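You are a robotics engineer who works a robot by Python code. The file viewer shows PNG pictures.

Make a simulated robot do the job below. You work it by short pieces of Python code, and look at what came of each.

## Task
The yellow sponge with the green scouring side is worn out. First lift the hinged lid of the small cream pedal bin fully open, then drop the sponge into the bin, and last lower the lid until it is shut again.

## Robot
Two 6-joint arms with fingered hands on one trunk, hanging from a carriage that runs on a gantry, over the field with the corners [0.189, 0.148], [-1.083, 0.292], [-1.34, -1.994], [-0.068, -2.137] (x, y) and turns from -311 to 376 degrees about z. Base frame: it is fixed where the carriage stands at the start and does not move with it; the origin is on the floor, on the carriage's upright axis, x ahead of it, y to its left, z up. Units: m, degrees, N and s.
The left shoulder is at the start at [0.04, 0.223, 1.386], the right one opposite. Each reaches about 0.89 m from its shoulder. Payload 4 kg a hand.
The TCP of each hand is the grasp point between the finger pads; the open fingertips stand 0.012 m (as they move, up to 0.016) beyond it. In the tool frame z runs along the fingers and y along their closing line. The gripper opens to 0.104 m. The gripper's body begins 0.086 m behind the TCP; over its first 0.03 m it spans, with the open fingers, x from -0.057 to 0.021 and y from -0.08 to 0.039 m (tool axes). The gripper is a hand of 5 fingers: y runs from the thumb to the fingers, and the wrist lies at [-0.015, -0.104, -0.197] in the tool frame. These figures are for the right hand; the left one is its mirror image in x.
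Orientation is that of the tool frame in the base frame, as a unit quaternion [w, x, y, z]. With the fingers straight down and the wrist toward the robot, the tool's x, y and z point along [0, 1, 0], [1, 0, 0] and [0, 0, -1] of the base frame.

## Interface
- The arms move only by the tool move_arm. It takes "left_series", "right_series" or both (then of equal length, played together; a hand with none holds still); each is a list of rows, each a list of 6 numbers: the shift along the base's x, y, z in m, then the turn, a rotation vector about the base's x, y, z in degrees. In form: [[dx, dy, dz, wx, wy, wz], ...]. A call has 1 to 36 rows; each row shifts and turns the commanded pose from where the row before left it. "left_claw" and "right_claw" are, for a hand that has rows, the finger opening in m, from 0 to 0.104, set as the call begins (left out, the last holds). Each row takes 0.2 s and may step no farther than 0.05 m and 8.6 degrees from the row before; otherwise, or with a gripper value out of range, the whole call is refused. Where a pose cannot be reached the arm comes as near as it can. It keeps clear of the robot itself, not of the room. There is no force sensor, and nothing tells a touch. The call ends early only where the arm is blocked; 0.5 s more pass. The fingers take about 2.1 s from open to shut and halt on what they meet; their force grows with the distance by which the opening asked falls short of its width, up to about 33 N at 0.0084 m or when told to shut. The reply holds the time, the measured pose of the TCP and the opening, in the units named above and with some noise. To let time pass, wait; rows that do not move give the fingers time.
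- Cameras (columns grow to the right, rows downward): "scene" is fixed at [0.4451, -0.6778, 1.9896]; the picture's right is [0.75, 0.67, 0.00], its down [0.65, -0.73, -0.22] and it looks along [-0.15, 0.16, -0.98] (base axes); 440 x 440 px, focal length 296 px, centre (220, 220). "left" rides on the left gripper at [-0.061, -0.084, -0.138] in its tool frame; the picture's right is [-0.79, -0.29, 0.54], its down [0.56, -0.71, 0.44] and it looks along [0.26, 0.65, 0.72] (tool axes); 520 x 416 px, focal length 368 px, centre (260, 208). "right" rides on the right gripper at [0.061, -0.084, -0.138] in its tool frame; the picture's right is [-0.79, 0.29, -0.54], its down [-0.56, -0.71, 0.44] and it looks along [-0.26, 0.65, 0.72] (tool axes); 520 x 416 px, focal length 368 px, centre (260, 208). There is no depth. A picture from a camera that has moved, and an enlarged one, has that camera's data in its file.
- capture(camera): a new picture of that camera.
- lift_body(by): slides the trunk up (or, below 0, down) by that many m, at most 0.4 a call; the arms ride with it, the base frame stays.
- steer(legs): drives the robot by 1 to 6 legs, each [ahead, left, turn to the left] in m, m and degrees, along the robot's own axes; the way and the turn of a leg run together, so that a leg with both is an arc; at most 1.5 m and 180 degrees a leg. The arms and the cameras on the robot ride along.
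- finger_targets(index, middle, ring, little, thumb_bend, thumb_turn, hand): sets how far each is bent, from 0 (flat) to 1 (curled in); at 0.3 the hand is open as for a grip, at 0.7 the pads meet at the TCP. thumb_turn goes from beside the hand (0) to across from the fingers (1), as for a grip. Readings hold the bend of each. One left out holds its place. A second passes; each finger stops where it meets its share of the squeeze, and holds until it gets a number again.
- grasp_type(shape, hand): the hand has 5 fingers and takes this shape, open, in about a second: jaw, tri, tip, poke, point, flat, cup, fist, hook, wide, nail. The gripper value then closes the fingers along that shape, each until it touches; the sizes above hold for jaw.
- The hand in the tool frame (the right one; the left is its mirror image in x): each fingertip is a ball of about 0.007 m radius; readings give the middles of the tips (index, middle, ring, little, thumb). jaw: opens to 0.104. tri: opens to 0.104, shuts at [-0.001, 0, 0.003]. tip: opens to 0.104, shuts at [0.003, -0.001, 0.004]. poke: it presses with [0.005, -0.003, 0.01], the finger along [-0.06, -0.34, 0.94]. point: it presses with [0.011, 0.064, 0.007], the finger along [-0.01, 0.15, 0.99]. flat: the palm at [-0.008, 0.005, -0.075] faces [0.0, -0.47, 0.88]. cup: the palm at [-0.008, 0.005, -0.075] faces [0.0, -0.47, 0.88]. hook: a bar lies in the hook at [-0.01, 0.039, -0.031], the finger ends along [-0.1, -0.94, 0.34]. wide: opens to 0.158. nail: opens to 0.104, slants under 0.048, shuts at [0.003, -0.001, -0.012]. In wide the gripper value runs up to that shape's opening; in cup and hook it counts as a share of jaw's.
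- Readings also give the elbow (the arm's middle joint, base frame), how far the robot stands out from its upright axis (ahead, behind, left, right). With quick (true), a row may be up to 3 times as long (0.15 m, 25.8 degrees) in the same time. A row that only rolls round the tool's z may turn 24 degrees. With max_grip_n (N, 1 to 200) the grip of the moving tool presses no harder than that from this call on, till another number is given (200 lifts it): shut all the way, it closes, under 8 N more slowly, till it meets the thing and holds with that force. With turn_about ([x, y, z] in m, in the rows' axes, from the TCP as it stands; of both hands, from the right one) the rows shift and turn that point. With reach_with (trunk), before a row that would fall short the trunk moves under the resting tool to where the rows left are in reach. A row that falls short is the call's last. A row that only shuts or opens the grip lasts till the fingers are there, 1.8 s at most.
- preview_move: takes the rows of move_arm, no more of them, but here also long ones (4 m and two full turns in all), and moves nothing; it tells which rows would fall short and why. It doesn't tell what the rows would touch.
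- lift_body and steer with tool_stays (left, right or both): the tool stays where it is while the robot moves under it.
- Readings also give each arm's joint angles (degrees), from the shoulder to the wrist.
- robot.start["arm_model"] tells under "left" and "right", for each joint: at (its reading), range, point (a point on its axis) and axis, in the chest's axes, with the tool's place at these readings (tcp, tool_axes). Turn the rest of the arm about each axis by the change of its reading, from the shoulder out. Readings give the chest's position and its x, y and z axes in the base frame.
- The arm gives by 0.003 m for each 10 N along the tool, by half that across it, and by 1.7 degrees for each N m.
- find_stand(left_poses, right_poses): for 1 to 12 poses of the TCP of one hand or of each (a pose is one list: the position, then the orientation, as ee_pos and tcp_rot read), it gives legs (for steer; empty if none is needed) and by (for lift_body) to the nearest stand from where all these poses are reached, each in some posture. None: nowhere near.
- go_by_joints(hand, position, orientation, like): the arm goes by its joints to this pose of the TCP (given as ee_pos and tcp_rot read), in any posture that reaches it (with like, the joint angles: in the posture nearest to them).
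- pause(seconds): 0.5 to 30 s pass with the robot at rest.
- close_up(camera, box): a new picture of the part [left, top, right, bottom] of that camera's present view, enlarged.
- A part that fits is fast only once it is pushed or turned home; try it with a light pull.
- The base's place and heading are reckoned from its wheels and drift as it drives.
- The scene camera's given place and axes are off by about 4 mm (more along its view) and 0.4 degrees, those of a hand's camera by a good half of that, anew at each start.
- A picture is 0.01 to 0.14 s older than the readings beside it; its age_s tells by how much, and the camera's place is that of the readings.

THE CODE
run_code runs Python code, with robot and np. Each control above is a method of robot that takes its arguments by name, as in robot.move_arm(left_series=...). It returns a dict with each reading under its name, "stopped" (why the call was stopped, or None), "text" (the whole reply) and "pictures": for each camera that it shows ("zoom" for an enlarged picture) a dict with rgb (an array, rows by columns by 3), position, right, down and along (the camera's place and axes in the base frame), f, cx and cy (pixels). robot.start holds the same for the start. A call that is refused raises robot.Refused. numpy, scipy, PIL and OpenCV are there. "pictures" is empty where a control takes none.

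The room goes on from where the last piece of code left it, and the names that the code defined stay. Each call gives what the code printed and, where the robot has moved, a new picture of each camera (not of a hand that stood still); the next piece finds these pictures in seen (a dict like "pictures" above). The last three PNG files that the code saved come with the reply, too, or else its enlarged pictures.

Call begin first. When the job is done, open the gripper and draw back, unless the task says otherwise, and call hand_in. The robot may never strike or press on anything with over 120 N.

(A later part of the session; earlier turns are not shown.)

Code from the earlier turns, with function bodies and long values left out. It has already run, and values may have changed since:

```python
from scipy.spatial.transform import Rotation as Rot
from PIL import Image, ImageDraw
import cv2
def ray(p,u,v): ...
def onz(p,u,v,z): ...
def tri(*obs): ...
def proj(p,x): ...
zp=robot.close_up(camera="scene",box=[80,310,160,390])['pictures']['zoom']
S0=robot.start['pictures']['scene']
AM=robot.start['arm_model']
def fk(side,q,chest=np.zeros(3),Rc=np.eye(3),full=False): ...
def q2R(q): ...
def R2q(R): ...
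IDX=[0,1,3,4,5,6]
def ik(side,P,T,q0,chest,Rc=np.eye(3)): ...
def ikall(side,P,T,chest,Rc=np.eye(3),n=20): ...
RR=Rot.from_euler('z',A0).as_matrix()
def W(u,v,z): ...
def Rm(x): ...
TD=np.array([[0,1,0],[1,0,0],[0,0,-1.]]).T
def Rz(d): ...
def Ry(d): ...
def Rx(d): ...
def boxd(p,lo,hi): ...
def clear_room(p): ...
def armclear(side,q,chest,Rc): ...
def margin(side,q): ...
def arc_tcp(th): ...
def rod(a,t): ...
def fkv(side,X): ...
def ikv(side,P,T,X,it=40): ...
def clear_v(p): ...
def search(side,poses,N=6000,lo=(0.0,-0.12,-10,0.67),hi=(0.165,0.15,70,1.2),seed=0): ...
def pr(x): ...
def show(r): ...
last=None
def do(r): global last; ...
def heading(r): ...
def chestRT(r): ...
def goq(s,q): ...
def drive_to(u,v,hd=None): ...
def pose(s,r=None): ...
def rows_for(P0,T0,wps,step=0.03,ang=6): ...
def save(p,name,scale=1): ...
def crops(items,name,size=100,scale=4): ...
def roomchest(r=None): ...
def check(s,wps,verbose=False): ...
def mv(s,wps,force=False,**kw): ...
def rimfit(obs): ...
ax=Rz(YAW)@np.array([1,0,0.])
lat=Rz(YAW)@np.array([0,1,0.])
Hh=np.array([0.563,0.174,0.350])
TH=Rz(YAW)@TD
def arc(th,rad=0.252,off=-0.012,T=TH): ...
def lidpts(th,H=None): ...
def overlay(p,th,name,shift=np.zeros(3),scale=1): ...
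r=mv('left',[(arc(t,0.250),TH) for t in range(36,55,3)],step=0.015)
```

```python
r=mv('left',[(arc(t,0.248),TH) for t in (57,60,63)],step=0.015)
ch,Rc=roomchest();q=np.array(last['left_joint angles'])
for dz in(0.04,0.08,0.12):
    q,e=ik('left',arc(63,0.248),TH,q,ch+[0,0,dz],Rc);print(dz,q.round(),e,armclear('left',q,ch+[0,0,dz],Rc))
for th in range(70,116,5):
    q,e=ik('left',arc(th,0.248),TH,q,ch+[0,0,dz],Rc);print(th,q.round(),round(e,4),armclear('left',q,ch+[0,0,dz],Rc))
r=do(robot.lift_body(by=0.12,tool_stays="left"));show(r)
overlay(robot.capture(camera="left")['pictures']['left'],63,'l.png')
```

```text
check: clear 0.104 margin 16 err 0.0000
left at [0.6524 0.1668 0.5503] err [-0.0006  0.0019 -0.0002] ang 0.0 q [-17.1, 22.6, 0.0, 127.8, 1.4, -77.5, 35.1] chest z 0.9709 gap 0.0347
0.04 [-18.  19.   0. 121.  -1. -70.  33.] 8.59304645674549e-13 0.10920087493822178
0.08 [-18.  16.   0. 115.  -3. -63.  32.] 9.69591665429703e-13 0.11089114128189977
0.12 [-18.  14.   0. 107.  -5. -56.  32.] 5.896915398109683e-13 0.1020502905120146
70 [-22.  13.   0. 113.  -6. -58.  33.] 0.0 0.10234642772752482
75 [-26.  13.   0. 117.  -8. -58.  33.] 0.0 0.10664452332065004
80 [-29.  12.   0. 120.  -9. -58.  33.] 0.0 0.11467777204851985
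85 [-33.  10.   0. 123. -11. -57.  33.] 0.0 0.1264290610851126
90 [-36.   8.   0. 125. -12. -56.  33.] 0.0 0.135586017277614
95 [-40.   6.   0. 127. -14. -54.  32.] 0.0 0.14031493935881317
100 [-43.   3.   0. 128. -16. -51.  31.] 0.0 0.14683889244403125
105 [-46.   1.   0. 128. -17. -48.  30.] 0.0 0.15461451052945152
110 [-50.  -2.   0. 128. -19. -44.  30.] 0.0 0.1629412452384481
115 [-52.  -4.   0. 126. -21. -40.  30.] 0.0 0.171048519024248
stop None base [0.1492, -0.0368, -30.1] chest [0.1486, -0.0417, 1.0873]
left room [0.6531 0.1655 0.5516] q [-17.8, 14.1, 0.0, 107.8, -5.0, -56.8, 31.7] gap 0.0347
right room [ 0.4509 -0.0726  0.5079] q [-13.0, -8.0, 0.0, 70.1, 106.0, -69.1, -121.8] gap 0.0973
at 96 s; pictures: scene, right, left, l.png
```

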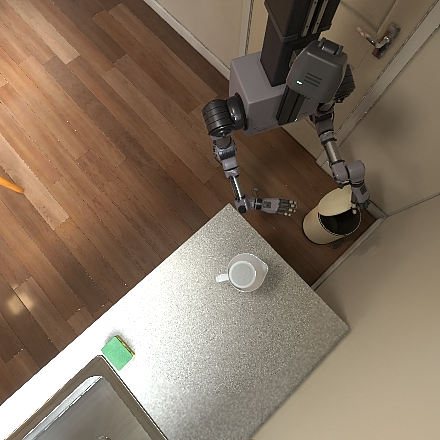

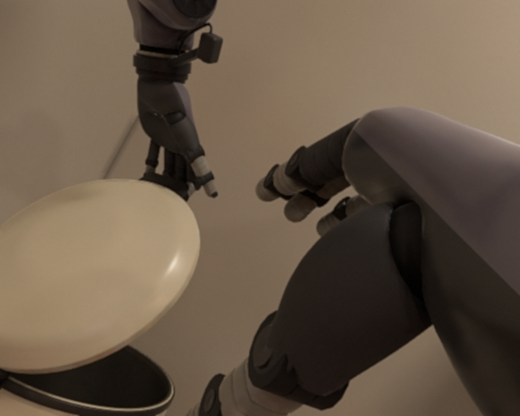

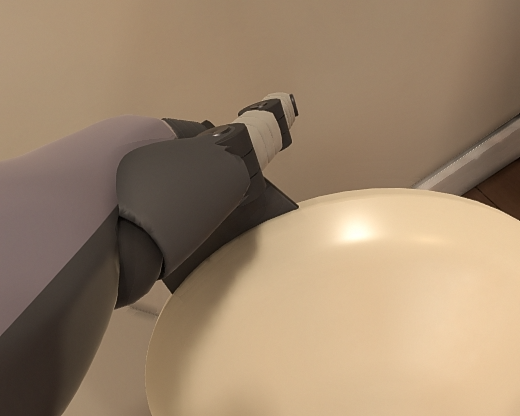

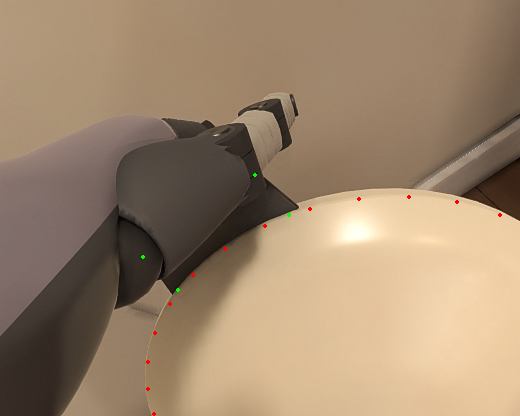

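```python
r=mv('left',[(arc(t,0.248),TH) for t in (66,69,72)],step=0.015)
r=do(robot.finger_targets(hand="left",thumb_bend=0.3));r=do(robot.pause(seconds=1.5));print(r['left_fingertips'])
r=do(robot.finger_targets(hand="left",thumb_bend=0.3,thumb_turn=1.0));r=do(robot.pause(seconds=2));print(r['left_fingertips'])
r=do(robot.finger_targets(hand="left",thumb_bend=0.5));r=do(robot.pause(seconds=1));print(r['left_fingertips'])
overlay(robot.capture(camera="left")['pictures']['left'],72,'l.png')
overlay(robot.capture(camera="right")['pictures']['right'],72,'r.png')
overlay(robot.close_up(camera="scene",box=[295,160,385,250])['pictures']['zoom'],72,'s.png',shift=np.array([-0.004,-0.016,0]))
```

```text
check: clear 0.102 margin 29 err 0.0000
left at [0.6179 0.166  0.5656] err [ 0.0001 -0.0001 -0.0016] ang 0.1 q [-23.7, 13.1, 0.0, 115.0, -7.0, -58.4, 32.6] chest z 1.0873 gap 0.0347
[[-0.0078, 0.0332, -0.0162], [0.0097, 0.0367, -0.0095], [0.0288, 0.0317, -0.0154], [0.0563, 0.055, -0.0179], [-0.1032, -0.0377, -0.062]]
[[-0.0078, 0.0332, -0.0162], [0.0097, 0.0367, -0.0095], [0.0288, 0.0317, -0.0154], [0.0563, 0.055, -0.0179], [-0.0009, -0.0593, 0.0005]]
[[-0.0078, 0.0332, -0.0162], [0.0097, 0.0367, -0.0095], [0.0288, 0.0317, -0.0154], [0.0563, 0.055, -0.0179], [0.0001, -0.0343, 0.0024]]
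at 108 s; pictures: scene, left, l.png, r.png, s.png
```

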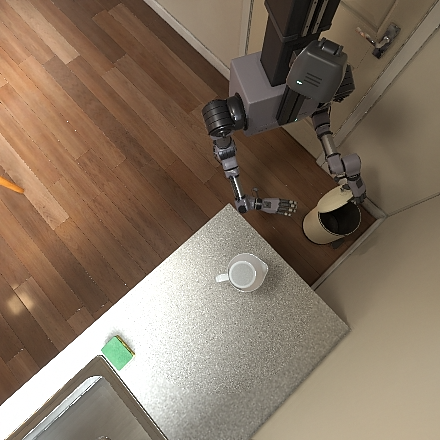

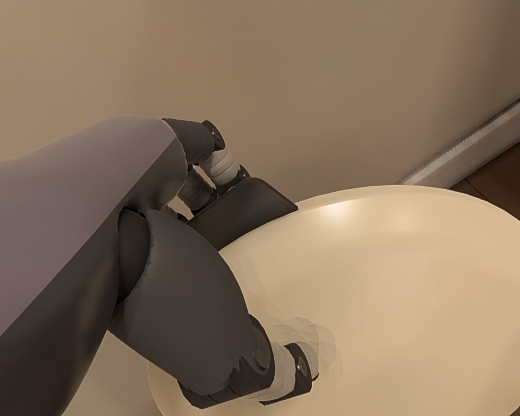

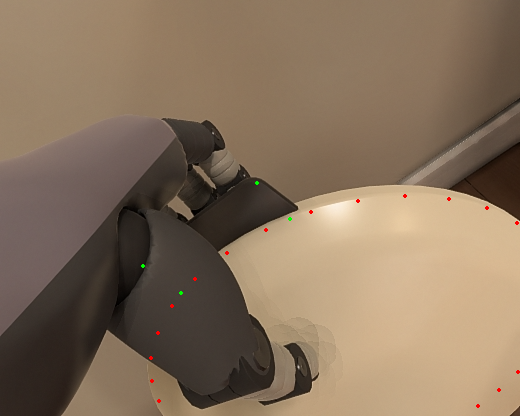

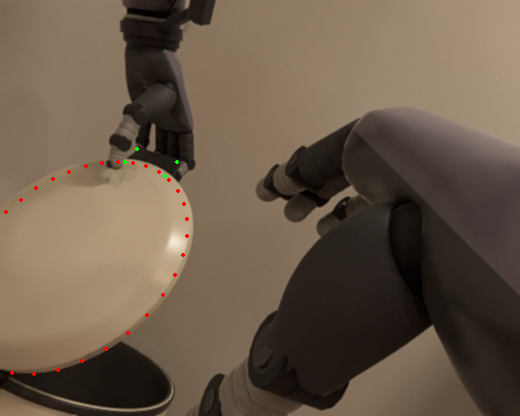

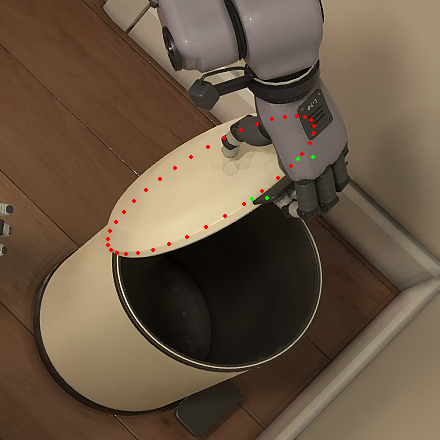

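```python
def look(th):
    global PL,PR,PS
    PL=robot.capture(camera="left")['pictures']['left'];overlay(PL,th,'l.png')
    PR=robot.capture(camera="right")['pictures']['right'];overlay(PR,th,'r.png')
    PS=robot.close_up(camera="scene",box=[295,160,385,250])['pictures']['zoom'];overlay(PS,th,'s.png',shift=np.array([-0.004,-0.016,0]))
r=mv('left',[(arc(t,0.248),TH) for t in (74,76,78,80,82,84,85.5,87)],step=0.015)
print(r['left_fingertips'])
look(87)
```

```text
check: clear 0.106 margin 20 err 0.0000
left at [0.5545 0.1693 0.5827] err [-0.0003  0.001   0.0007] ang 0.5 q [-34.5, 9.3, 0.0, 124.6, -11.3, -56.9, 32.9] chest z 1.0873 gap 0.0556
[[-0.0078, 0.0332, -0.0162], [0.0097, 0.0367, -0.0095], [0.0288, 0.0317, -0.0154], [0.0563, 0.055, -0.0179], [0.0001, -0.0343, 0.0024]]
at 113 s; pictures: scene, left, l.png, r.png, s.png
```

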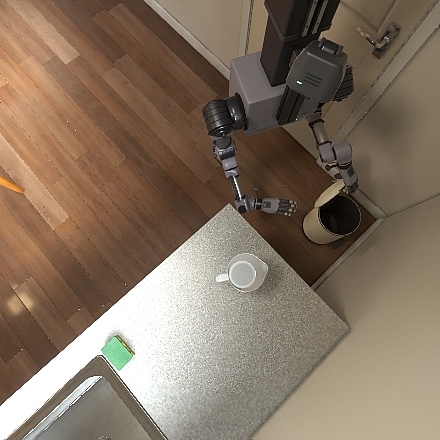

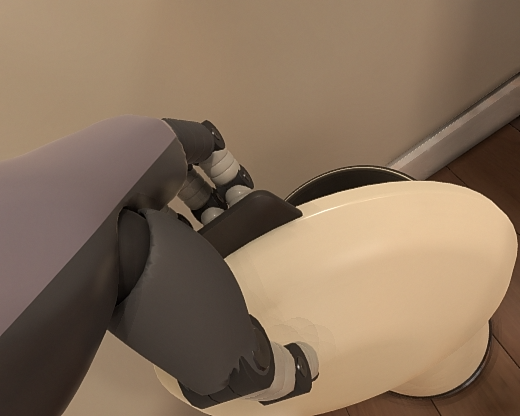

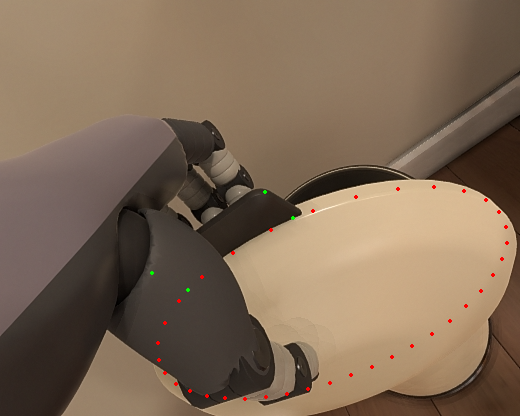

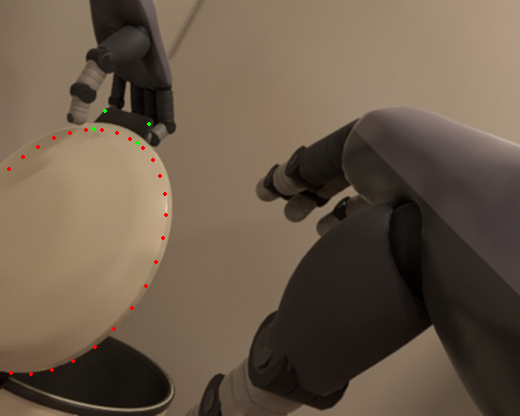

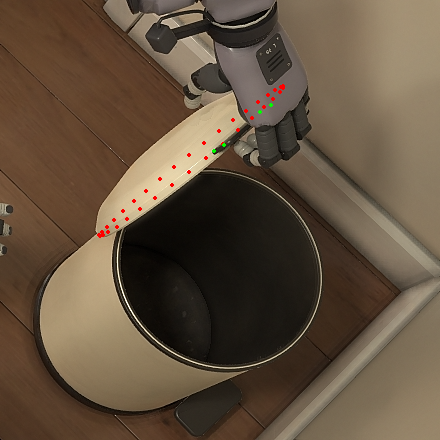

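```python
def gray(p): return cv2.cvtColor(p['rgb'],cv2.COLOR_RGB2GRAY).astype(np.float32)
REF=gray(PS)
def shift_of(g,ref,box):
    x0,y0,x1,y1=box;m=14
    t=ref[y0:y1,x0:x1];s=g[y0-m:y1+m,x0-m:x1+m]
    c=cv2.matchTemplate(s,t,cv2.TM_CCOEFF_NORMED);j,i=np.unravel_index(c.argmax(),c.shape)
    def sub(a,b,c_): 
        d=a-2*b+c_;return 0.5*(a-c_)/d if d else 0
    dx=sub(c[j,i-1],c[j,i],c[j,i+1]) if 0<i<2*m else 0;dy=sub(c[j-1,i],c[j,i],c[j+1,i]) if 0<j<2*m else 0
    return np.array([i-m+dx,j-m+dy])
def binshift():
    g=gray(robot.close_up(camera="scene",box=[295,160,385,250])['pictures']['zoom'])
    return shift_of(g,REF,(130,290,320,375))-shift_of(g,REF,(335,280,420,400))
for th in(89,91,93,95):
    r=mv('left',[(arc(th,0.248),TH)],step=0.005)
    s=binshift();print(th,s,r['left_fingertips'][2],r['left_fingertips'][4])
    if np.linalg.norm(s)>0.7: break
look(th)
```

```text
check: clear 0.134 margin 19 err 0.0000
left at [0.5455 0.1684 0.5822] err [-0.0006 -0.0002 -0.0006] ang 0.6 q [-35.3, 7.5, 0.0, 125.0, -12.9, -56.7, 31.8] chest z 1.0873 gap 0.0556
89 [0.0015 0.0063] [0.0288, 0.0317, -0.0154] [0.0001, -0.0343, 0.0024]
check: clear 0.135 margin 18 err 0.0000
left at [0.5372 0.1688 0.5831] err [-0.0002 -0.0001 -0.0001] ang 0.3 q [-36.7, 7.6, 0.0, 126.1, -12.3, -56.7, 32.0] chest z 1.0873 gap 0.0556
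91 [0.0019 0.0073] [0.0288, 0.0317, -0.0154] [0.0001, -0.0343, 0.0024]
check: clear 0.137 margin 17 err 0.0000
left at [0.5287 0.1687 0.5841] err [-0.0001 -0.0005  0.0008] ang 0.2 q [-38.1, 6.6, 0.0, 126.8, -13.0, -55.9, 31.7] chest z 1.0873 gap 0.0556
93 [0.0059 0.0108] [0.0288, 0.0317, -0.0154] [0.0001, -0.0343, 0.0024]
check: clear 0.139 margin 17 err 0.0000
left at [0.5205 0.1691 0.5833] err [ 0.0003 -0.0004  0.0002] ang 0.4 q [-39.5, 5.4, 0.0, 127.1, -14.4, -54.6, 31.3] chest z 1.0873 gap 0.0556
95 [0.0038 0.0083] [0.0288, 0.0317, -0.0154] [0.0001, -0.0343, 0.0024]
at 120 s; pictures: scene, left, l.png, r.png, s.png
```

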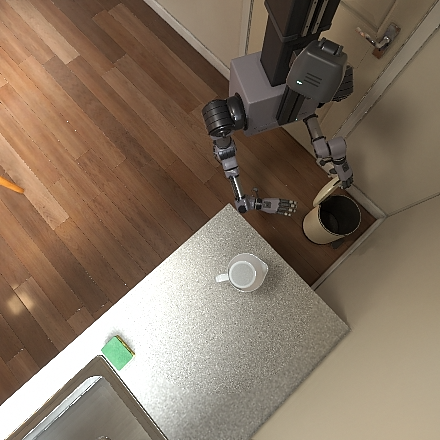

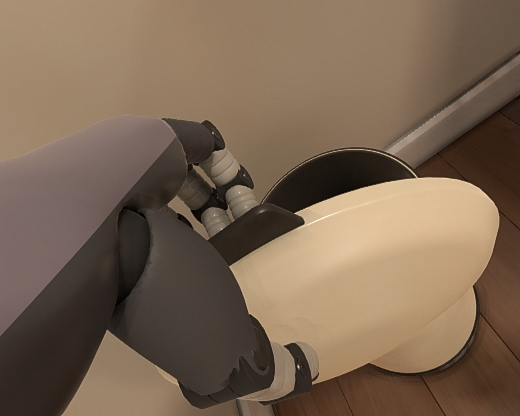

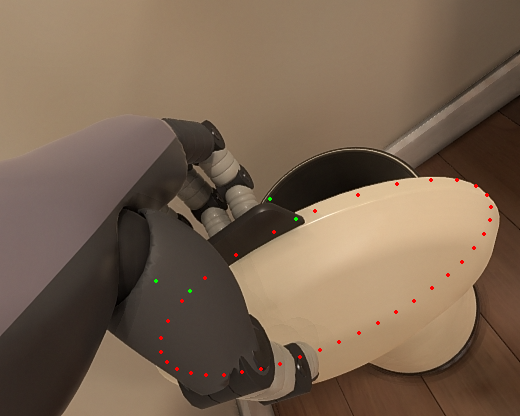

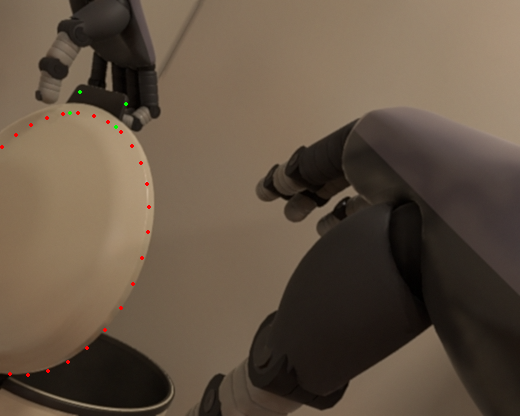

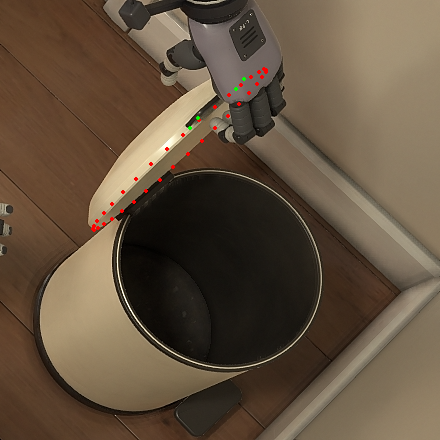

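```python
def state():
    p=robot.close_up(camera="scene",box=[295,160,385,250])['pictures']['zoom'];g=gray(p)
    s=shift_of(g,REF,(130,290,320,375))-shift_of(g,REF,(335,280,420,400))
    prof=g[165:172,50:135].mean(0);d=np.diff(prof);i=d.argmax();w=d[i-2:i+3].clip(0)
    return s,50+(np.arange(i-2,i+3)*w).sum()/w.sum()
s,e0=state();print(s,e0)
for th in(96.5,98,99.5,101,102.5):
    r=mv('left',[(arc(th,0.247),TH)],step=0.004)
    s,e1=state();print(th,s,'edge',round(e1,2),'d',round(e1-e0,2),r['left_fingertips'][0],r['left_fingertips'][2],r['left_fingertips'][4])
    if np.linalg.norm(s)>0.5 or abs(e1-e0)<1.0: break
    e0=e1
look(th)
```

```text
[0.0058 0.0091] 109.5900514133519
check: clear 0.141 margin 17 err 0.0000
left at [0.5164 0.1691 0.5832] err [ 0.0026 -0.0006  0.0014] ang 0.5 q [-40.8, 5.3, 0.0, 127.4, -14.2, -53.2, 31.7] chest z 1.0874 gap 0.0556
96.5 [0.0014 0.0076] edge 109.6 d 0.01 [-0.0078, 0.0332, -0.0162] [0.0288, 0.0319, -0.0157] [0.0001, -0.0343, 0.0024]
at 125 s; pictures: scene, left, l.png, r.png, s.png
```

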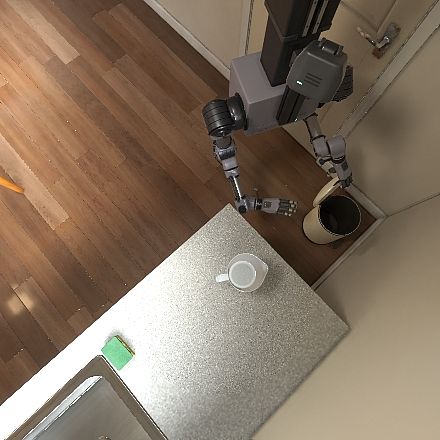

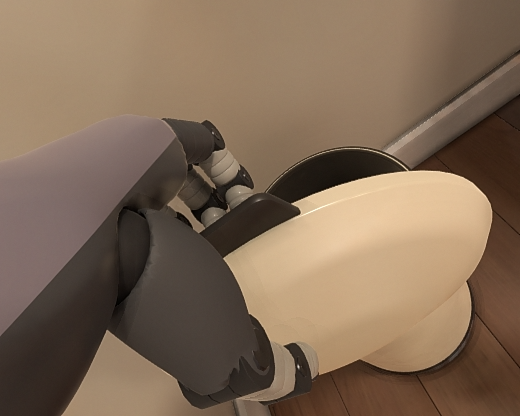

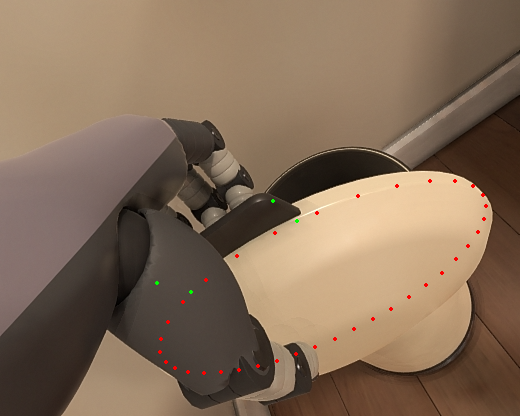

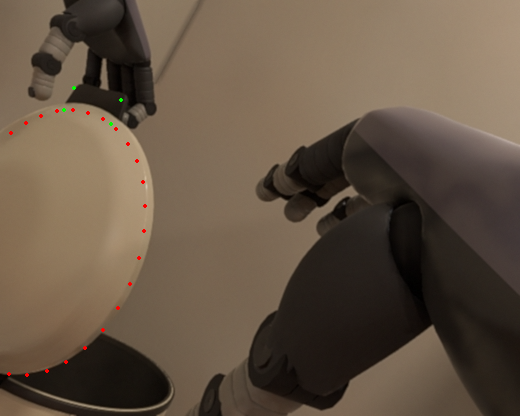

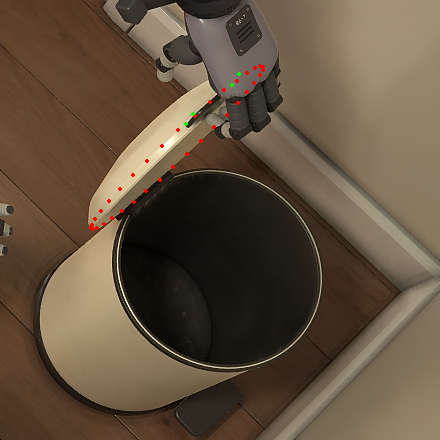

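```python
r=mv('left',[(arc(97.0,0.247),TH)],step=0.002)
s,e1=state();print(s,'edge',round(e1,2),r['left_fingertips'])
look(96)
```

```text
check: clear 0.142 margin 16 err 0.0000
left at [0.5124 0.1697 0.5811] err [ 0.0007 -0.0001 -0.0005] ang 0.5 q [-41.2, 4.7, 0.0, 127.6, -14.6, -53.2, 31.1] chest z 1.0871 gap 0.0563
[-0.0079 -0.0411] edge 109.95 [[-0.0085, 0.0345, -0.0158], [0.0097, 0.0367, -0.0095], [0.029, 0.0339, -0.0158], [0.0563, 0.055, -0.0179], [0.0001, -0.0343, 0.0024]]
at 129 s; pictures: scene, l.png, r.png, s.png
```

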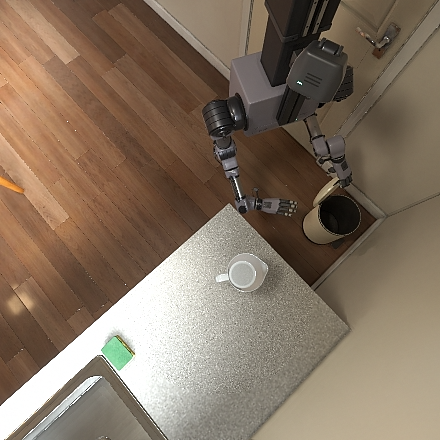

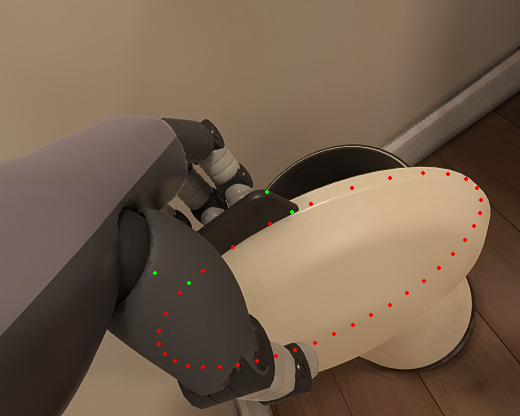

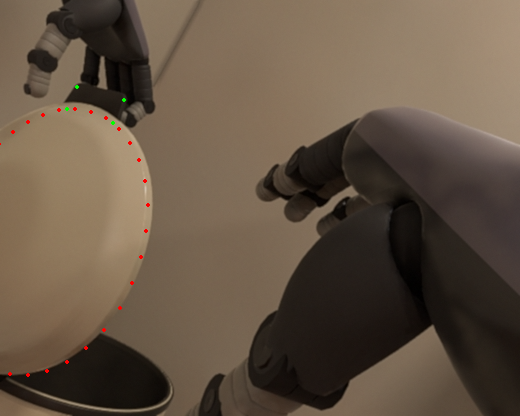

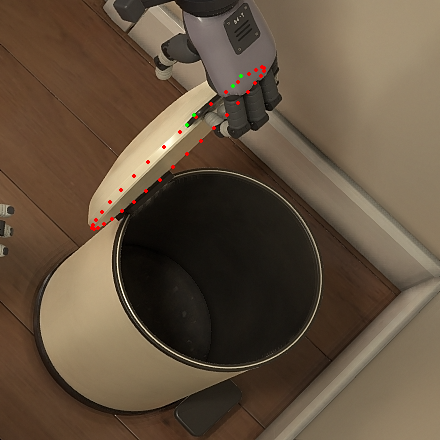

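```python
r=mv('left',[(arc(94.5,0.247),TH)],step=0.005)
r=do(robot.finger_targets(hand="left",thumb_bend=0.3));r=do(robot.pause(seconds=0.8))
P=arc(91.5,0.247)
r=mv('left',[(P,TH),(P+[0.0,0,0.06],TH)],step=0.012)
r=do(robot.lift_body(by=0.10));show(r)
r=do(robot.pause(seconds=3))
print(state())
look(95.5)
```

```text
check: clear 0.142 margin 17 err 0.0000
left at [0.5189 0.1699 0.5813] err [-0.0035  0.0005 -0.0009] ang 0.6 q [-39.5, 5.2, 0.0, 127.1, -14.4, -55.0, 31.4] chest z 1.0868 gap 0.0554
check: clear 0.124 margin 7 err 0.0000
left at [0.5345 0.1696 0.6421] err [-0.0008  0.0007 -0.0001] ang 0.6 q [-37.9, 11.0, 0.0, 137.3, -9.8, -66.9, 32.3] chest z 1.0868 gap 0.0797
stop None base [0.1492, -0.0368, -30.1] chest [0.1489, -0.0408, 1.1909]
left room [0.5334 0.1698 0.7402] q [-37.7, 10.5, 0.0, 136.7, -10.0, -66.4, 32.0] gap 0.0797
right room [ 0.4488 -0.0727  0.6078] q [-12.6, -7.9, 0.0, 69.0, 106.3, -69.2, -122.5] gap 0.0973
(array([ 0.1081, -0.1245]), np.float64(109.59198543939127))
at 142 s; pictures: scene, right, left, l.png, r.png, s.png
```

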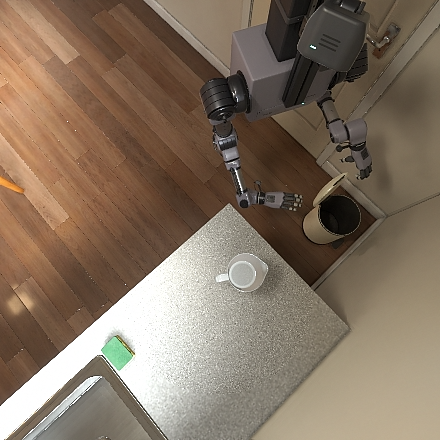

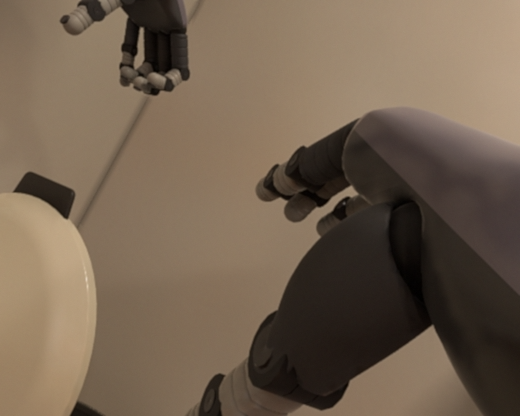

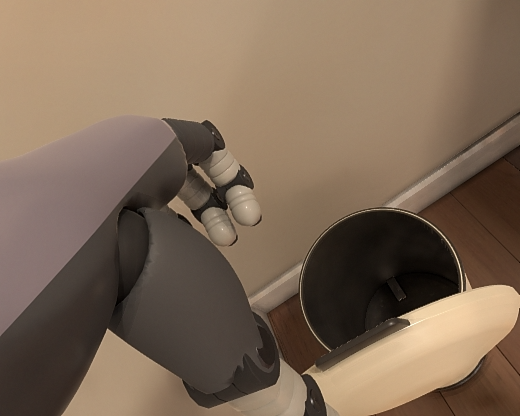

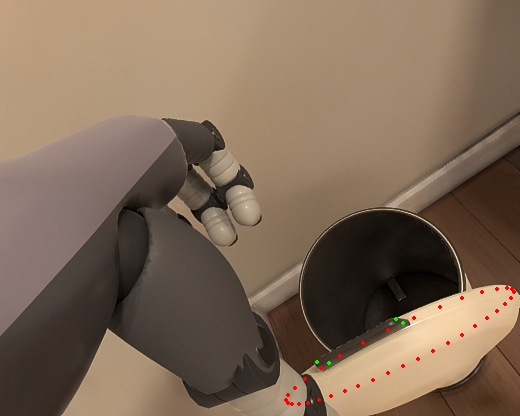

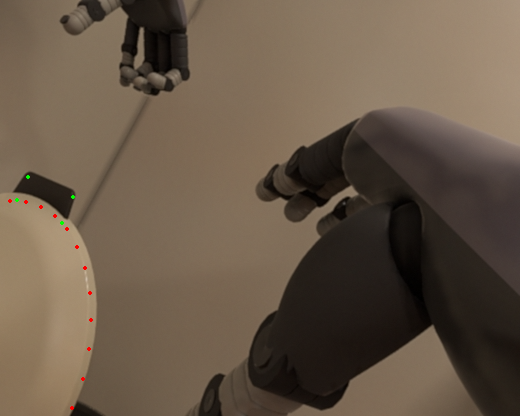

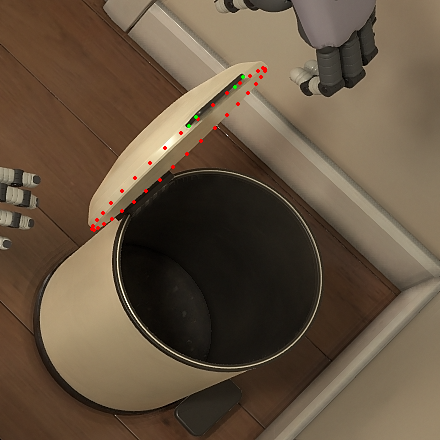

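```python
for uv in[(110,216),(197,137),(299,252),(218,341)]: print(Rm(onz(zp,*uv,0.93)))
print('jug',Rm(onz(S0,247,272,1.02)),Rm(onz(S0,242,272,0.905)),Rm(onz(S0,218,279,1.0)))
def lid_d(p):
    t=np.radians(95.5);e1=ax*np.cos(t)+np.array([0,0,1])*np.sin(t);e2=-ax*np.sin(t)+np.array([0,0,1])*np.cos(t)
    d=p-(Hh+e1*0.125+e2*0.008);h=np.abs(d@e2)-0.015;rr=np.hypot(d@e1,d@lat)-0.137
    return np.hypot(np.maximum(h,0),np.maximum(rr,0))+np.minimum(np.maximum(h,rr),0)
def body_spheres(side,p,t,w):
    out=[]
    for a,b,rad in[(w[:,1],w[:,2],0.065),(w[:,2],w[:,2],0.075),(w[:,2],w[:,3],0.055),(w[:,3],w[:,4],0.05),(w[:,4],w[:,4],0.06),(w[:,4],w[:,5],0.05)]:
        for s in np.linspace(0,1,6): out.append((a+(b-a)*s,rad))
    sx=1 if side=='right' else -1
    for x,rad in[([-0.015,-0.04,-0.11],0.045),([-0.015,0.0,-0.07],0.05),([0,-0.045,-0.04],0.03),([-0.02,0.04,-0.03],0.045),([0.061,-0.088,-0.145],0.03)]:
        out.append((p+t@(np.array(x)*[sx,1,1]),rad))
    return out
rs=np.random.RandomState(2);N=20000
rg=np.array(AM['left']['range'])[IDX]
S=rs.uniform((0.08,-0.08,-45,0.9),(0.16,0.0,-15,1.15),(N,4))
ang=rs.uniform((-60,-10),(40,40),(N,2));zz=rs.uniform(0.36,0.5,N)
T=Rot.from_euler('z',ang[:,:1],degrees=True).as_matrix()@Rot.from_euler('y',ang[:,1:],degrees=True).as_matrix()@TD
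P=np.c_[np.full(N,0.705),np.full(N,0.168),zz]
Rc=Rot.from_euler('z',S[:,2:3],degrees=True).as_matrix();ch=S[:,[0,1,3]]
X,e,ps=ikv('left',np.einsum('nji,nj->ni',Rc,P-ch),Rc.transpose(0,2,1)@T,np.tile([0,15,85,0,-45,25.],(N,1)),30)
w=np.einsum('nij,nkj->nki',Rc,ps)+ch[:,None]
sp=body_spheres('left',P,T,w)
cl=np.minimum.reduce([lid_d(c)-r_ for c,r_ in sp]);cr=np.minimum.reduce([clear_v(c)-r_ for c,r_ in sp])
mg=np.minimum(X-rg[:,0],rg[:,1]-X).min(1)
ok=(e<3e-3)&(cl>0.03)&(cr>0.07)&(mg>10)
ids=np.where(ok)[0];print(len(ids))
for i in ids[np.argsort(zz[ids])][:15]: print(S[i].round(2),ang[i].round(),zz[i].round(3),X[i].round(),cl[i].round(3),cr[i].round(3))
```

```text
[ 0.4022 -1.0596  0.93  ]
[ 0.4015 -0.9925  0.93  ]
[ 0.495  -0.9866  0.93  ]
[ 0.5015 -1.0535  0.93  ]
jug [ 0.5421 -0.5284  1.02  ] [ 0.5329 -0.5305  0.905 ] [ 0.4956 -0.6128  1.    ]
3824
[  0.13  -0.06 -40.7    1.11] [-13.  27.] 0.361 [ 19.  26.  17.  39. -34. -11.] 0.046 0.118
[  0.16  -0.05 -21.62   1.07] [-44.  32.] 0.362 [ 35.  12.  14.  17. -46. -41.] 0.053 0.12
[  0.16  -0.   -39.07   1.1 ] [11. 36.] 0.363 [ 14.  22.  34.  26. -51.  27.] 0.037 0.125
[  0.11  -0.03 -41.86   1.09] [35. 31.] 0.363 [ 18.  27.  23.  29. -44.  48.] 0.032 0.141
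[  0.16  -0.   -35.59   1.08] [25. 39.] 0.364 [ 17.  21.  33.  27. -56.  38.] 0.035 0.123
[  0.13  -0.01 -41.63   1.07] [24. 40.] 0.364 [ 12.  28.  38.  36. -59.  38.] 0.031 0.12
[  0.15  -0.04 -42.7    1.12] [22. 32.] 0.364 [ 17.  25.  16.  34. -37.  29.] 0.055 0.131
[  0.09  -0.06 -36.78   1.08] [20. 27.] 0.365 [ 26.  26.  15.  26. -39.  27.] 0.032 0.131
[  0.12  -0.06 -38.41   1.06] [-34.  38.] 0.365 [ 28.  26.  16.  29. -52. -28.] 0.06 0.114
[  0.11  -0.08 -37.14   1.07] [-56.  26.] 0.366 [ 21.  29.  24.  46. -47. -59.] 0.042 0.126
[  0.14  -0.02 -41.93   1.08] [-36.  36.] 0.366 [ 12.  26.  40.  31. -56. -17.] 0.032 0.118
[  0.1   -0.06 -31.     1.03] [-39.  34.] 0.367 [ 35.  22.  15.  24. -52. -36.] 0.044 0.119
[  0.11  -0.05 -34.05   1.09] [-55.  17.] 0.367 [ 21.  26.  26.  55. -42. -66.] 0.032 0.127
[  0.12  -0.01 -44.61   1.09] [-22.  28.] 0.367 [  8.  27.  39.  35. -45.  -4.] 0.03 0.117
[  0.14  -0.03 -43.06   1.09] [37. 34.] 0.368 [  3.  28.  44.  33. -51.  57.] 0.03 0.142
at 142 s; pictures: none, as the robot has not moved
```

```python
def jug_d(p):
    rr=np.hypot(p[...,0]-0.535,p[...,1]+0.54)-0.10;h=p[...,2]-1.06
    return np.hypot(np.maximum(h,0),np.maximum(rr,0))+np.minimum(np.maximum(h,rr),0)
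TS=Rz(-86.5)@TD;PSP=np.array([0.445,-1.023,0.918])
poses=[(PSP+[0,0.0,0.16],TS),(PSP+[0,0,0.08],TS),(PSP,TS)]
S,hist,mg,cl=search('left',poses,N=12000,lo=(-0.1,-1.1,20,1.2),hi=(0.15,-0.4,100,1.45))
print(len(S))
Rc=Rot.from_euler('z',S[:,2:3],degrees=True).as_matrix();ch=S[:,[0,1,3]]
p,t,ps,_=fkv('left',hist[:,-1]);w=np.einsum('nij,nkj->nki',Rc,ps)+ch[:,None]
sp=body_spheres('left',np.einsum('nij,nj->ni',Rc,p)+ch,Rc@t,w)
cj=np.minimum.reduce([jug_d(c)-r_ for c,r_ in sp])
fam=(np.abs(hist[:,-1,3])<70)&(hist[:,-1,4]<0)
sc=np.minimum.reduce([mg/25,cl/0.12,cj/0.12])*fam
for i in np.argsort(-sc)[:14]: print(S[i].round(2),mg[i].round(),cl[i].round(3),cj[i].round(3),hist[i,0].round(),hist[i,-1].round())
for q in([-13,-8,0,70,106,-69,-122.],[-35,0,0,70,106,-69,-122.],[-30,5,0,60,106,-69,-122.]):
    print(fk('right',q,full=True)[0].round(2),fk('right',q,full=True)[2][3:6].round(2).tolist())
```

```text
1074
[ -0.09  -0.45 -80.62   1.43] 39.0 0.145 0.148 [ 37.  23.  74.  27. -76. -12.] [ 38.  18.  46.  28. -50. -24.]
[ -0.05  -0.44 -75.88   1.43] 32.0 0.145 0.162 [ 43.  11.  67.  18. -75. -15.] [ 46.   9.  34.  21. -45. -25.]
[ -0.1   -0.51 -76.3    1.45] 39.0 0.145 0.156 [ 32.  21.  80.  28. -76. -13.] [ 32.  16.  52.  29. -51. -26.]
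[ -0.09  -0.47 -79.2    1.45] 40.0 0.145 0.163 [ 35.  22.  74.  27. -75. -13.] [ 37.  17.  44.  29. -48. -27.]
[ -0.05  -0.48 -74.64   1.44] 32.0 0.145 0.142 [ 36.  11.  78.  19. -78. -14.] [ 35.   9.  50.  21. -51. -23.]
[ -0.09  -0.4  -75.29   1.33] 28.0 0.145 0.145 [ 60.  11.  54.  17. -79. -17.] [ 58.  10.  30.  20. -53. -25.]
[ -0.09  -0.52 -64.28   1.38] 26.0 0.145 0.149 [ 45.   4.  75.  17. -85. -20.] [ 40.   3.  54.  19. -61. -28.]
[ -0.08  -0.43 -68.85   1.32] 26.0 0.145 0.141 [ 61.   3.  54.  14. -80. -18.] [ 58.   3.  32.  17. -55. -25.]
[ -0.06  -0.4  -74.58   1.34] 30.0 0.145 0.125 [ 58.   8.  58.  14. -80. -15.] [ 54.   7.  36.  17. -55. -21.]
[ -0.07  -0.44 -79.3    1.4 ] 35.0 0.145 0.125 [ 41.  18.  74.  23. -80. -12.] [ 39.  15.  51.  24. -55. -20.]
[ -0.07  -0.57 -61.88   1.43] 25.0 0.145 0.159 [ 35.   2.  83.  16. -85. -22.] [ 32.   2.  60.  19. -59. -30.]
[ -0.04  -0.5  -68.31   1.38] 26.0 0.129 0.116 [ 41.   3.  83.  14. -88. -16.] [ 34.   3.  65.  15. -64. -21.]
[ -0.1   -0.5  -61.74   1.39] 23.0 0.145 0.181 [ 52.   0.  61.  15. -79. -23.] [ 53.   1.  30.  20. -50. -33.]
[ -0.09  -0.55 -70.72   1.38] 25.0 0.113 0.118 [ 34.  17.  92.  26. -90. -12.] [ 27.  14.  75.  25. -67. -21.]
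[ 0.29  0.07 -0.58] [[-0.01, -0.18, -0.34], [0.06, -0.17, -0.42], [0.2, -0.13, -0.58]]
[ 0.04  0.   -0.66] [[-0.13, -0.22, -0.3], [-0.1, -0.22, -0.4], [-0.03, -0.21, -0.6]]
[ 0.02 -0.05 -0.7 ] [[-0.11, -0.25, -0.31], [-0.08, -0.26, -0.41], [-0.03, -0.26, -0.63]]
at 142 s; pictures: none, as the robot has not moved
```

```python
r=do(robot.lift_body(by=0.24));show(r)
r=drive_to(-0.25,-0.15,-70);show(r)
do(robot.grasp_type(shape="jaw",hand="left"))
ch,Rc=roomchest()
Ph=PSP+[0,0,0.17]+(ch-np.array([-0.07,-0.52,ch[2]]))
print(Ph)
r=mv('left',[(Ph,TS)],step=0.035,ang=7)
```

```text
stop None base [0.1491, -0.0368, -30.1] chest [0.1491, -0.0403, 1.4301]
left room [0.5344 0.1688 0.9796] q [-37.8, 10.4, 0.0, 136.6, -10.2, -66.3, 32.0] gap 0.0797
right room [ 0.4482 -0.0728  0.8466] q [-12.6, -7.9, 0.0, 69.1, 106.3, -69.2, -122.5] gap 0.0973
chest room [-0.2493 -0.1488  1.4292] hd -71.56526990942089 None
stop None base [-0.262, -0.1191, -77.9] chest [-0.2643, -0.1201, 1.4292]
left room [ 0.1505 -0.3017  0.9816] q [-37.7, 10.4, 0.0, 136.8, -10.2, -66.5, 31.9] gap 0.0797
right room [-0.0873 -0.4021  0.8497] q [-12.7, -7.9, 0.0, 69.4, 106.2, -69.2, -122.2] gap 0.0973
[ 0.2657 -0.6518  1.088 ]
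check: clear 0.247 margin 8 err 0.0000
left at [ 0.2653 -0.6518  1.089 ] err [-0.0004  0.      0.001 ] ang 0.3 q [34.8, 12.2, 0.0, 84.7, 21.4, -83.8, -14.3] chest z 1.4292 gap 0.0976
at 157 s; pictures: scene, right, left
```

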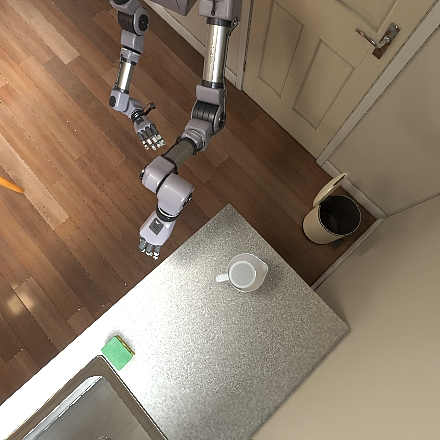

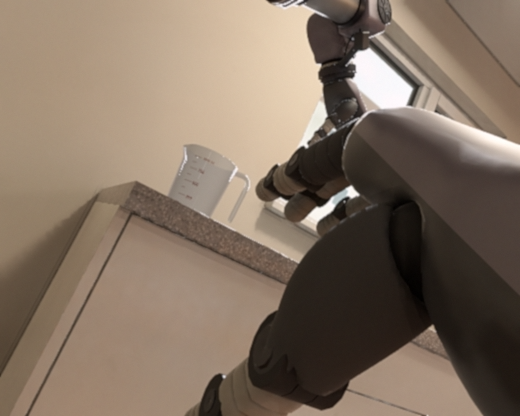

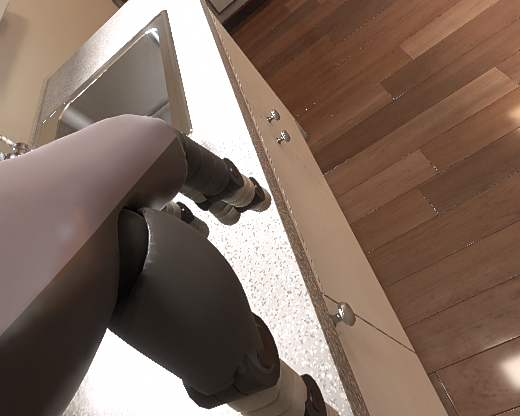

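```python
x,e=tri((seen['right'],249,180),(seen['scene'],216.5,279.5));print('jug handle',Rm(x),e)
r=drive_to(-0.25,-0.52)
r=drive_to(-0.07,-0.52);show(r)
print('elbow',Rm(r['left_elbow']))
```

```text
jug handle [ 0.4954 -0.6159  1.0436] [0.0021, 0.0021]
chest room [-0.2515 -0.5269  1.4299] hd -71.8405923227379 None
chest room [-0.0681 -0.5212  1.4281] hd -72.06308798261418 None
stop None base [-0.1256, -0.5085, -78.3] chest [-0.1258, -0.5104, 1.4281]
left room [ 0.4398 -1.0291  1.0897] q [34.7, 12.2, 0.0, 84.8, 21.4, -83.7, -14.2] gap 0.0976
right room [ 0.0901 -0.776   0.8485] q [-12.8, -7.9, 0.0, 69.5, 106.2, -69.2, -122.2] gap 0.0973
elbow [ 0.2903 -0.6749  1.1708]
at 163 s; pictures: scene, right, left
```

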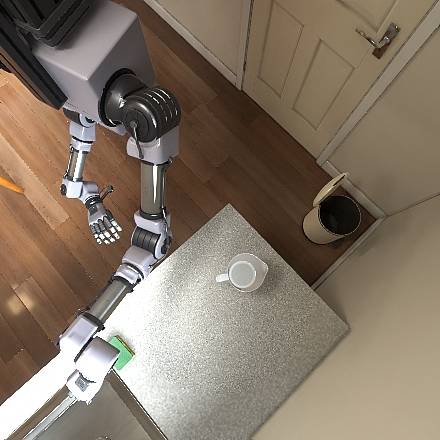

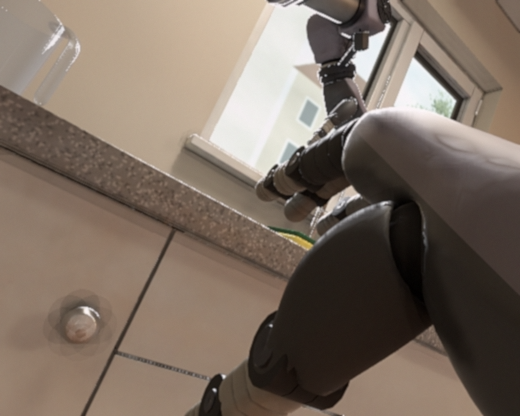

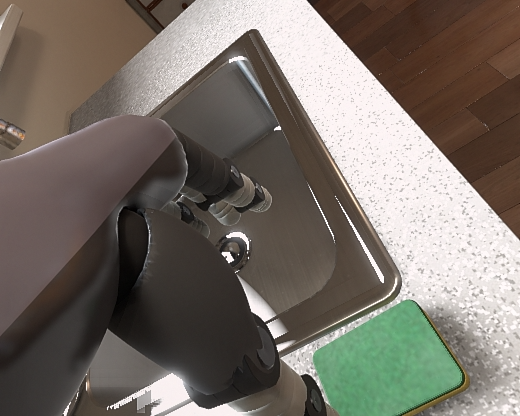

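```python
V1=robot.capture(camera="left")['pictures']['left']
r=mv('left',[([0.47,-0.96,1.05],TS)],step=0.025)
V2=robot.capture(camera="left")['pictures']['left']
r=mv('left',[([0.47,-1.02,1.01],TS)],step=0.025)
V3=robot.capture(camera="left")['pictures']['left']
save(V2,'v2.png')
```

```text
check: clear 0.160 margin 31 err 0.0000
left at [ 0.4715 -0.9598  1.0499] err [ 0.0015  0.0002 -0.0001] ang 0.1 q [22.5, 22.2, 0.0, 93.3, 30.8, -79.3, -12.1] chest z 1.4281 gap 0.0976
check: clear 0.162 margin 37 err 0.0000
left at [ 0.4698 -1.0212  1.0109] err [-0.0002 -0.0012  0.0009] ang 0.3 q [32.0, 14.5, 0.0, 73.5, 24.7, -71.0, -19.1] chest z 1.4282 gap 0.0976
at 169 s; pictures: scene, left, v2.png
```

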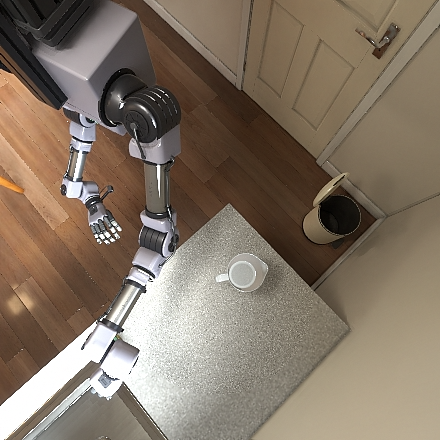

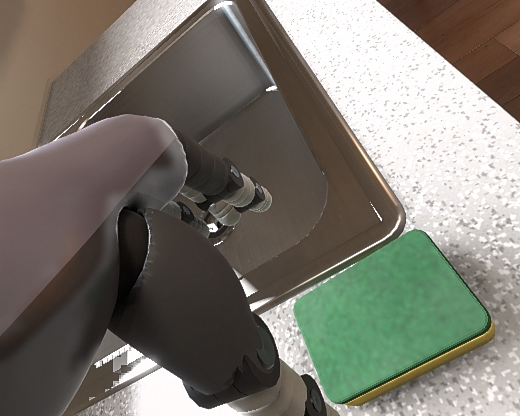

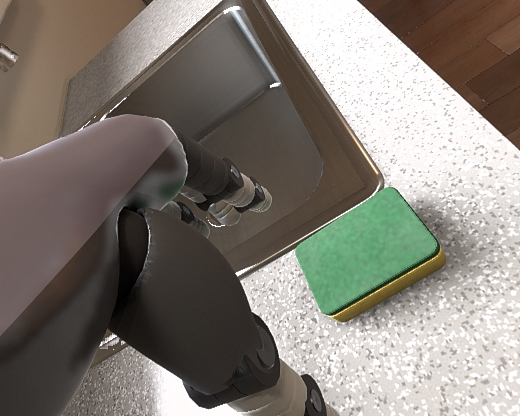

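```python
C=[]
for o in [((V1,411,296),(V2,393,184),(V3,421,225)),((V1,310,353),(V2,293,247),(V3,290,302)),((V2,324,318),(V3,331,408)),((V1,469,379),(V2,442,250),(V3,495,324))]:
    x,e=tri(*o);C.append(Rm(x));print(Rm(x),e)
C=np.array(C);print('centre',C.mean(0),'long',C[1]-C[0],C[2]-C[3],'short',C[3]-C[0],C[2]-C[1])
x,e=tri((V2,340,322),(V3,349,407));print('foot',Rm(x),e)
x,e=tri((V2,446,262),(V3,495,337));print('foot',Rm(x),e)
for uv in [(400,235),(260,313)]: print('sink rim',Rm(onz(V3,*uv,0.902)))
print(last['left_fingertips'])
```

```text
[ 0.398  -1.0455  0.941 ] [0.0016, 0.0014, 0.0009]
[ 0.4894 -1.0397  0.9441] [0.001, 0.0011, 0.0009]
[ 0.4881 -0.9778  0.9372] [0.0005, 0.0005]
[ 0.3945 -0.9845  0.9337] [0.0004, 0.0002, 0.0006]
centre [ 0.4425 -1.0119  0.939 ] long [0.0913 0.0058 0.0031] [0.0936 0.0067 0.0035] short [-0.0035  0.061  -0.0073] [-0.0013  0.0619 -0.007 ]
foot [ 0.4852 -0.9784  0.9151] [0.0012, 0.0012]
foot [ 0.3966 -0.9835  0.9135] [0.0005, 0.0005]
sink rim [ 0.4114 -1.0667  0.902 ]
sink rim [ 0.5343 -1.0647  0.902 ]
[[-0.0108, 0.0536, 0.0045], [0.0101, 0.0587, 0.0048], [0.0309, 0.0591, 0.0011], [0.0563, 0.055, -0.0179], [-0.0003, -0.0594, 0.0022]]
at 169 s; pictures: none, as the robot has not moved
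```

```python
TS=Rz(-86.1)@TD;PG=np.array([0.437,-1.0135,0.922])
r=mv('left',[(PG+[0,0,0.075],TS),(PG+[0,0,0.04],TS)],step=0.015,left_claw=0.092)
V4=robot.capture(camera="left")['pictures']['left'];save(V4,'v4.png')
print(r['left_fingertips'])
print([Rm(onz(V4,*proj(V4,RR@c),0.937)) for c in C],[proj(V4,RR@c) for c in C])
```

```text
check: clear 0.156 margin 34 err 0.0000
left at [ 0.4365 -1.0127  0.9613] err [-0.0005  0.0008 -0.0007] ang 0.1 q [26.6, 10.7, 0.0, 74.1, 20.9, -65.6, -18.4] chest z 1.4282 gap 0.0941
[[-0.0088, 0.0486, 0.0058], [0.0099, 0.0537, 0.0038], [0.0305, 0.0525, 0.0009], [0.0538, 0.05, -0.0141], [-0.0005, -0.054, 0.0026]]
[array([ 0.3988, -1.0483,  0.937 ]), array([ 0.4949, -1.0446,  0.937 ]), array([ 0.4882, -0.9779,  0.937 ]), array([ 0.394 , -0.9835,  0.937 ])] [array([329.6713, 207.5276]), array([195.1455, 293.164 ]), array([222.8365, 408.5381]), array([394.4058, 316.1526])]
at 172 s; pictures: scene, left, v4.png
```

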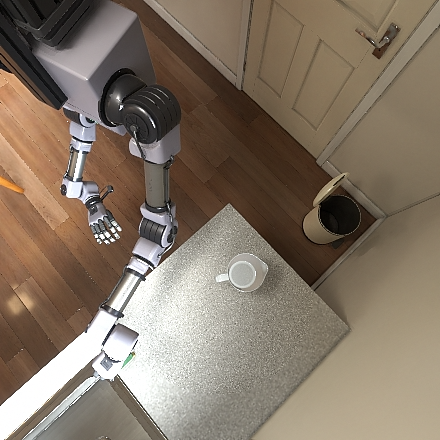

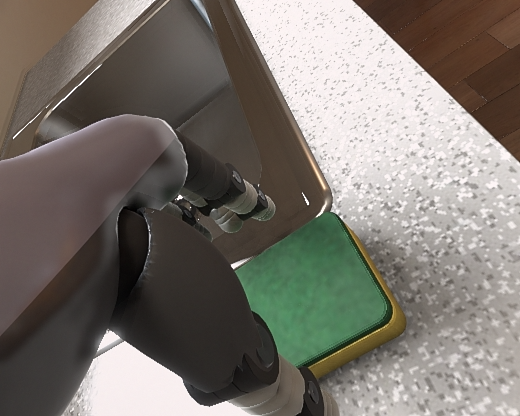

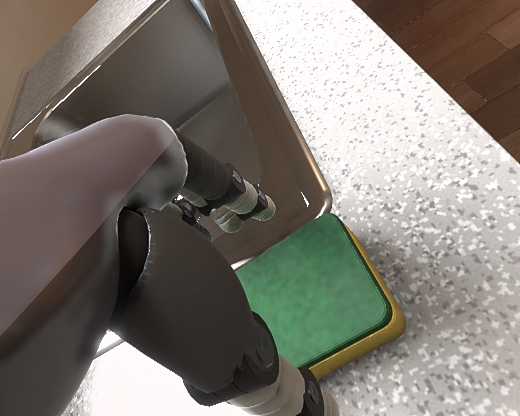

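```python
r=mv('left',[(PG,TS)],step=0.008)
save(robot.capture(camera="left")['pictures']['left'],'v5.png')
print(r['left_fingertips'])
r=do(robot.move_arm(left_series=[[0,0,0,0,0,0]]*6,left_claw=0.0,max_grip_n=8))
r=do(robot.pause(seconds=1))
print(r['left_finger_gap'],r['left_fingertips'],pose('left')[0])
```

```text
check: clear 0.149 margin 33 err 0.0000
left at [ 0.4362 -1.0145  0.9249] err [-0.0008 -0.001   0.0029] ang 0.4 q [27.0, 9.9, 0.0, 67.0, 21.5, -58.9, -21.1] chest z 1.4282 gap 0.0933
[[-0.0088, 0.0486, 0.0058], [0.0106, 0.0532, 0.0035], [0.0305, 0.0525, 0.0009], [0.0538, 0.05, -0.0141], [-0.0005, -0.054, 0.0026]]
0.0355 [[-0.0066, 0.0095, 0.0048], [0.0098, 0.0065, 0.0048], [0.0259, 0.0069, 0.001], [0.0522, 0.0403, -0.0124], [-0.0006, -0.0478, 0.0036]] [ 0.437  -1.0147  0.923 ]
at 180 s; pictures: scene, left, v5.png
```

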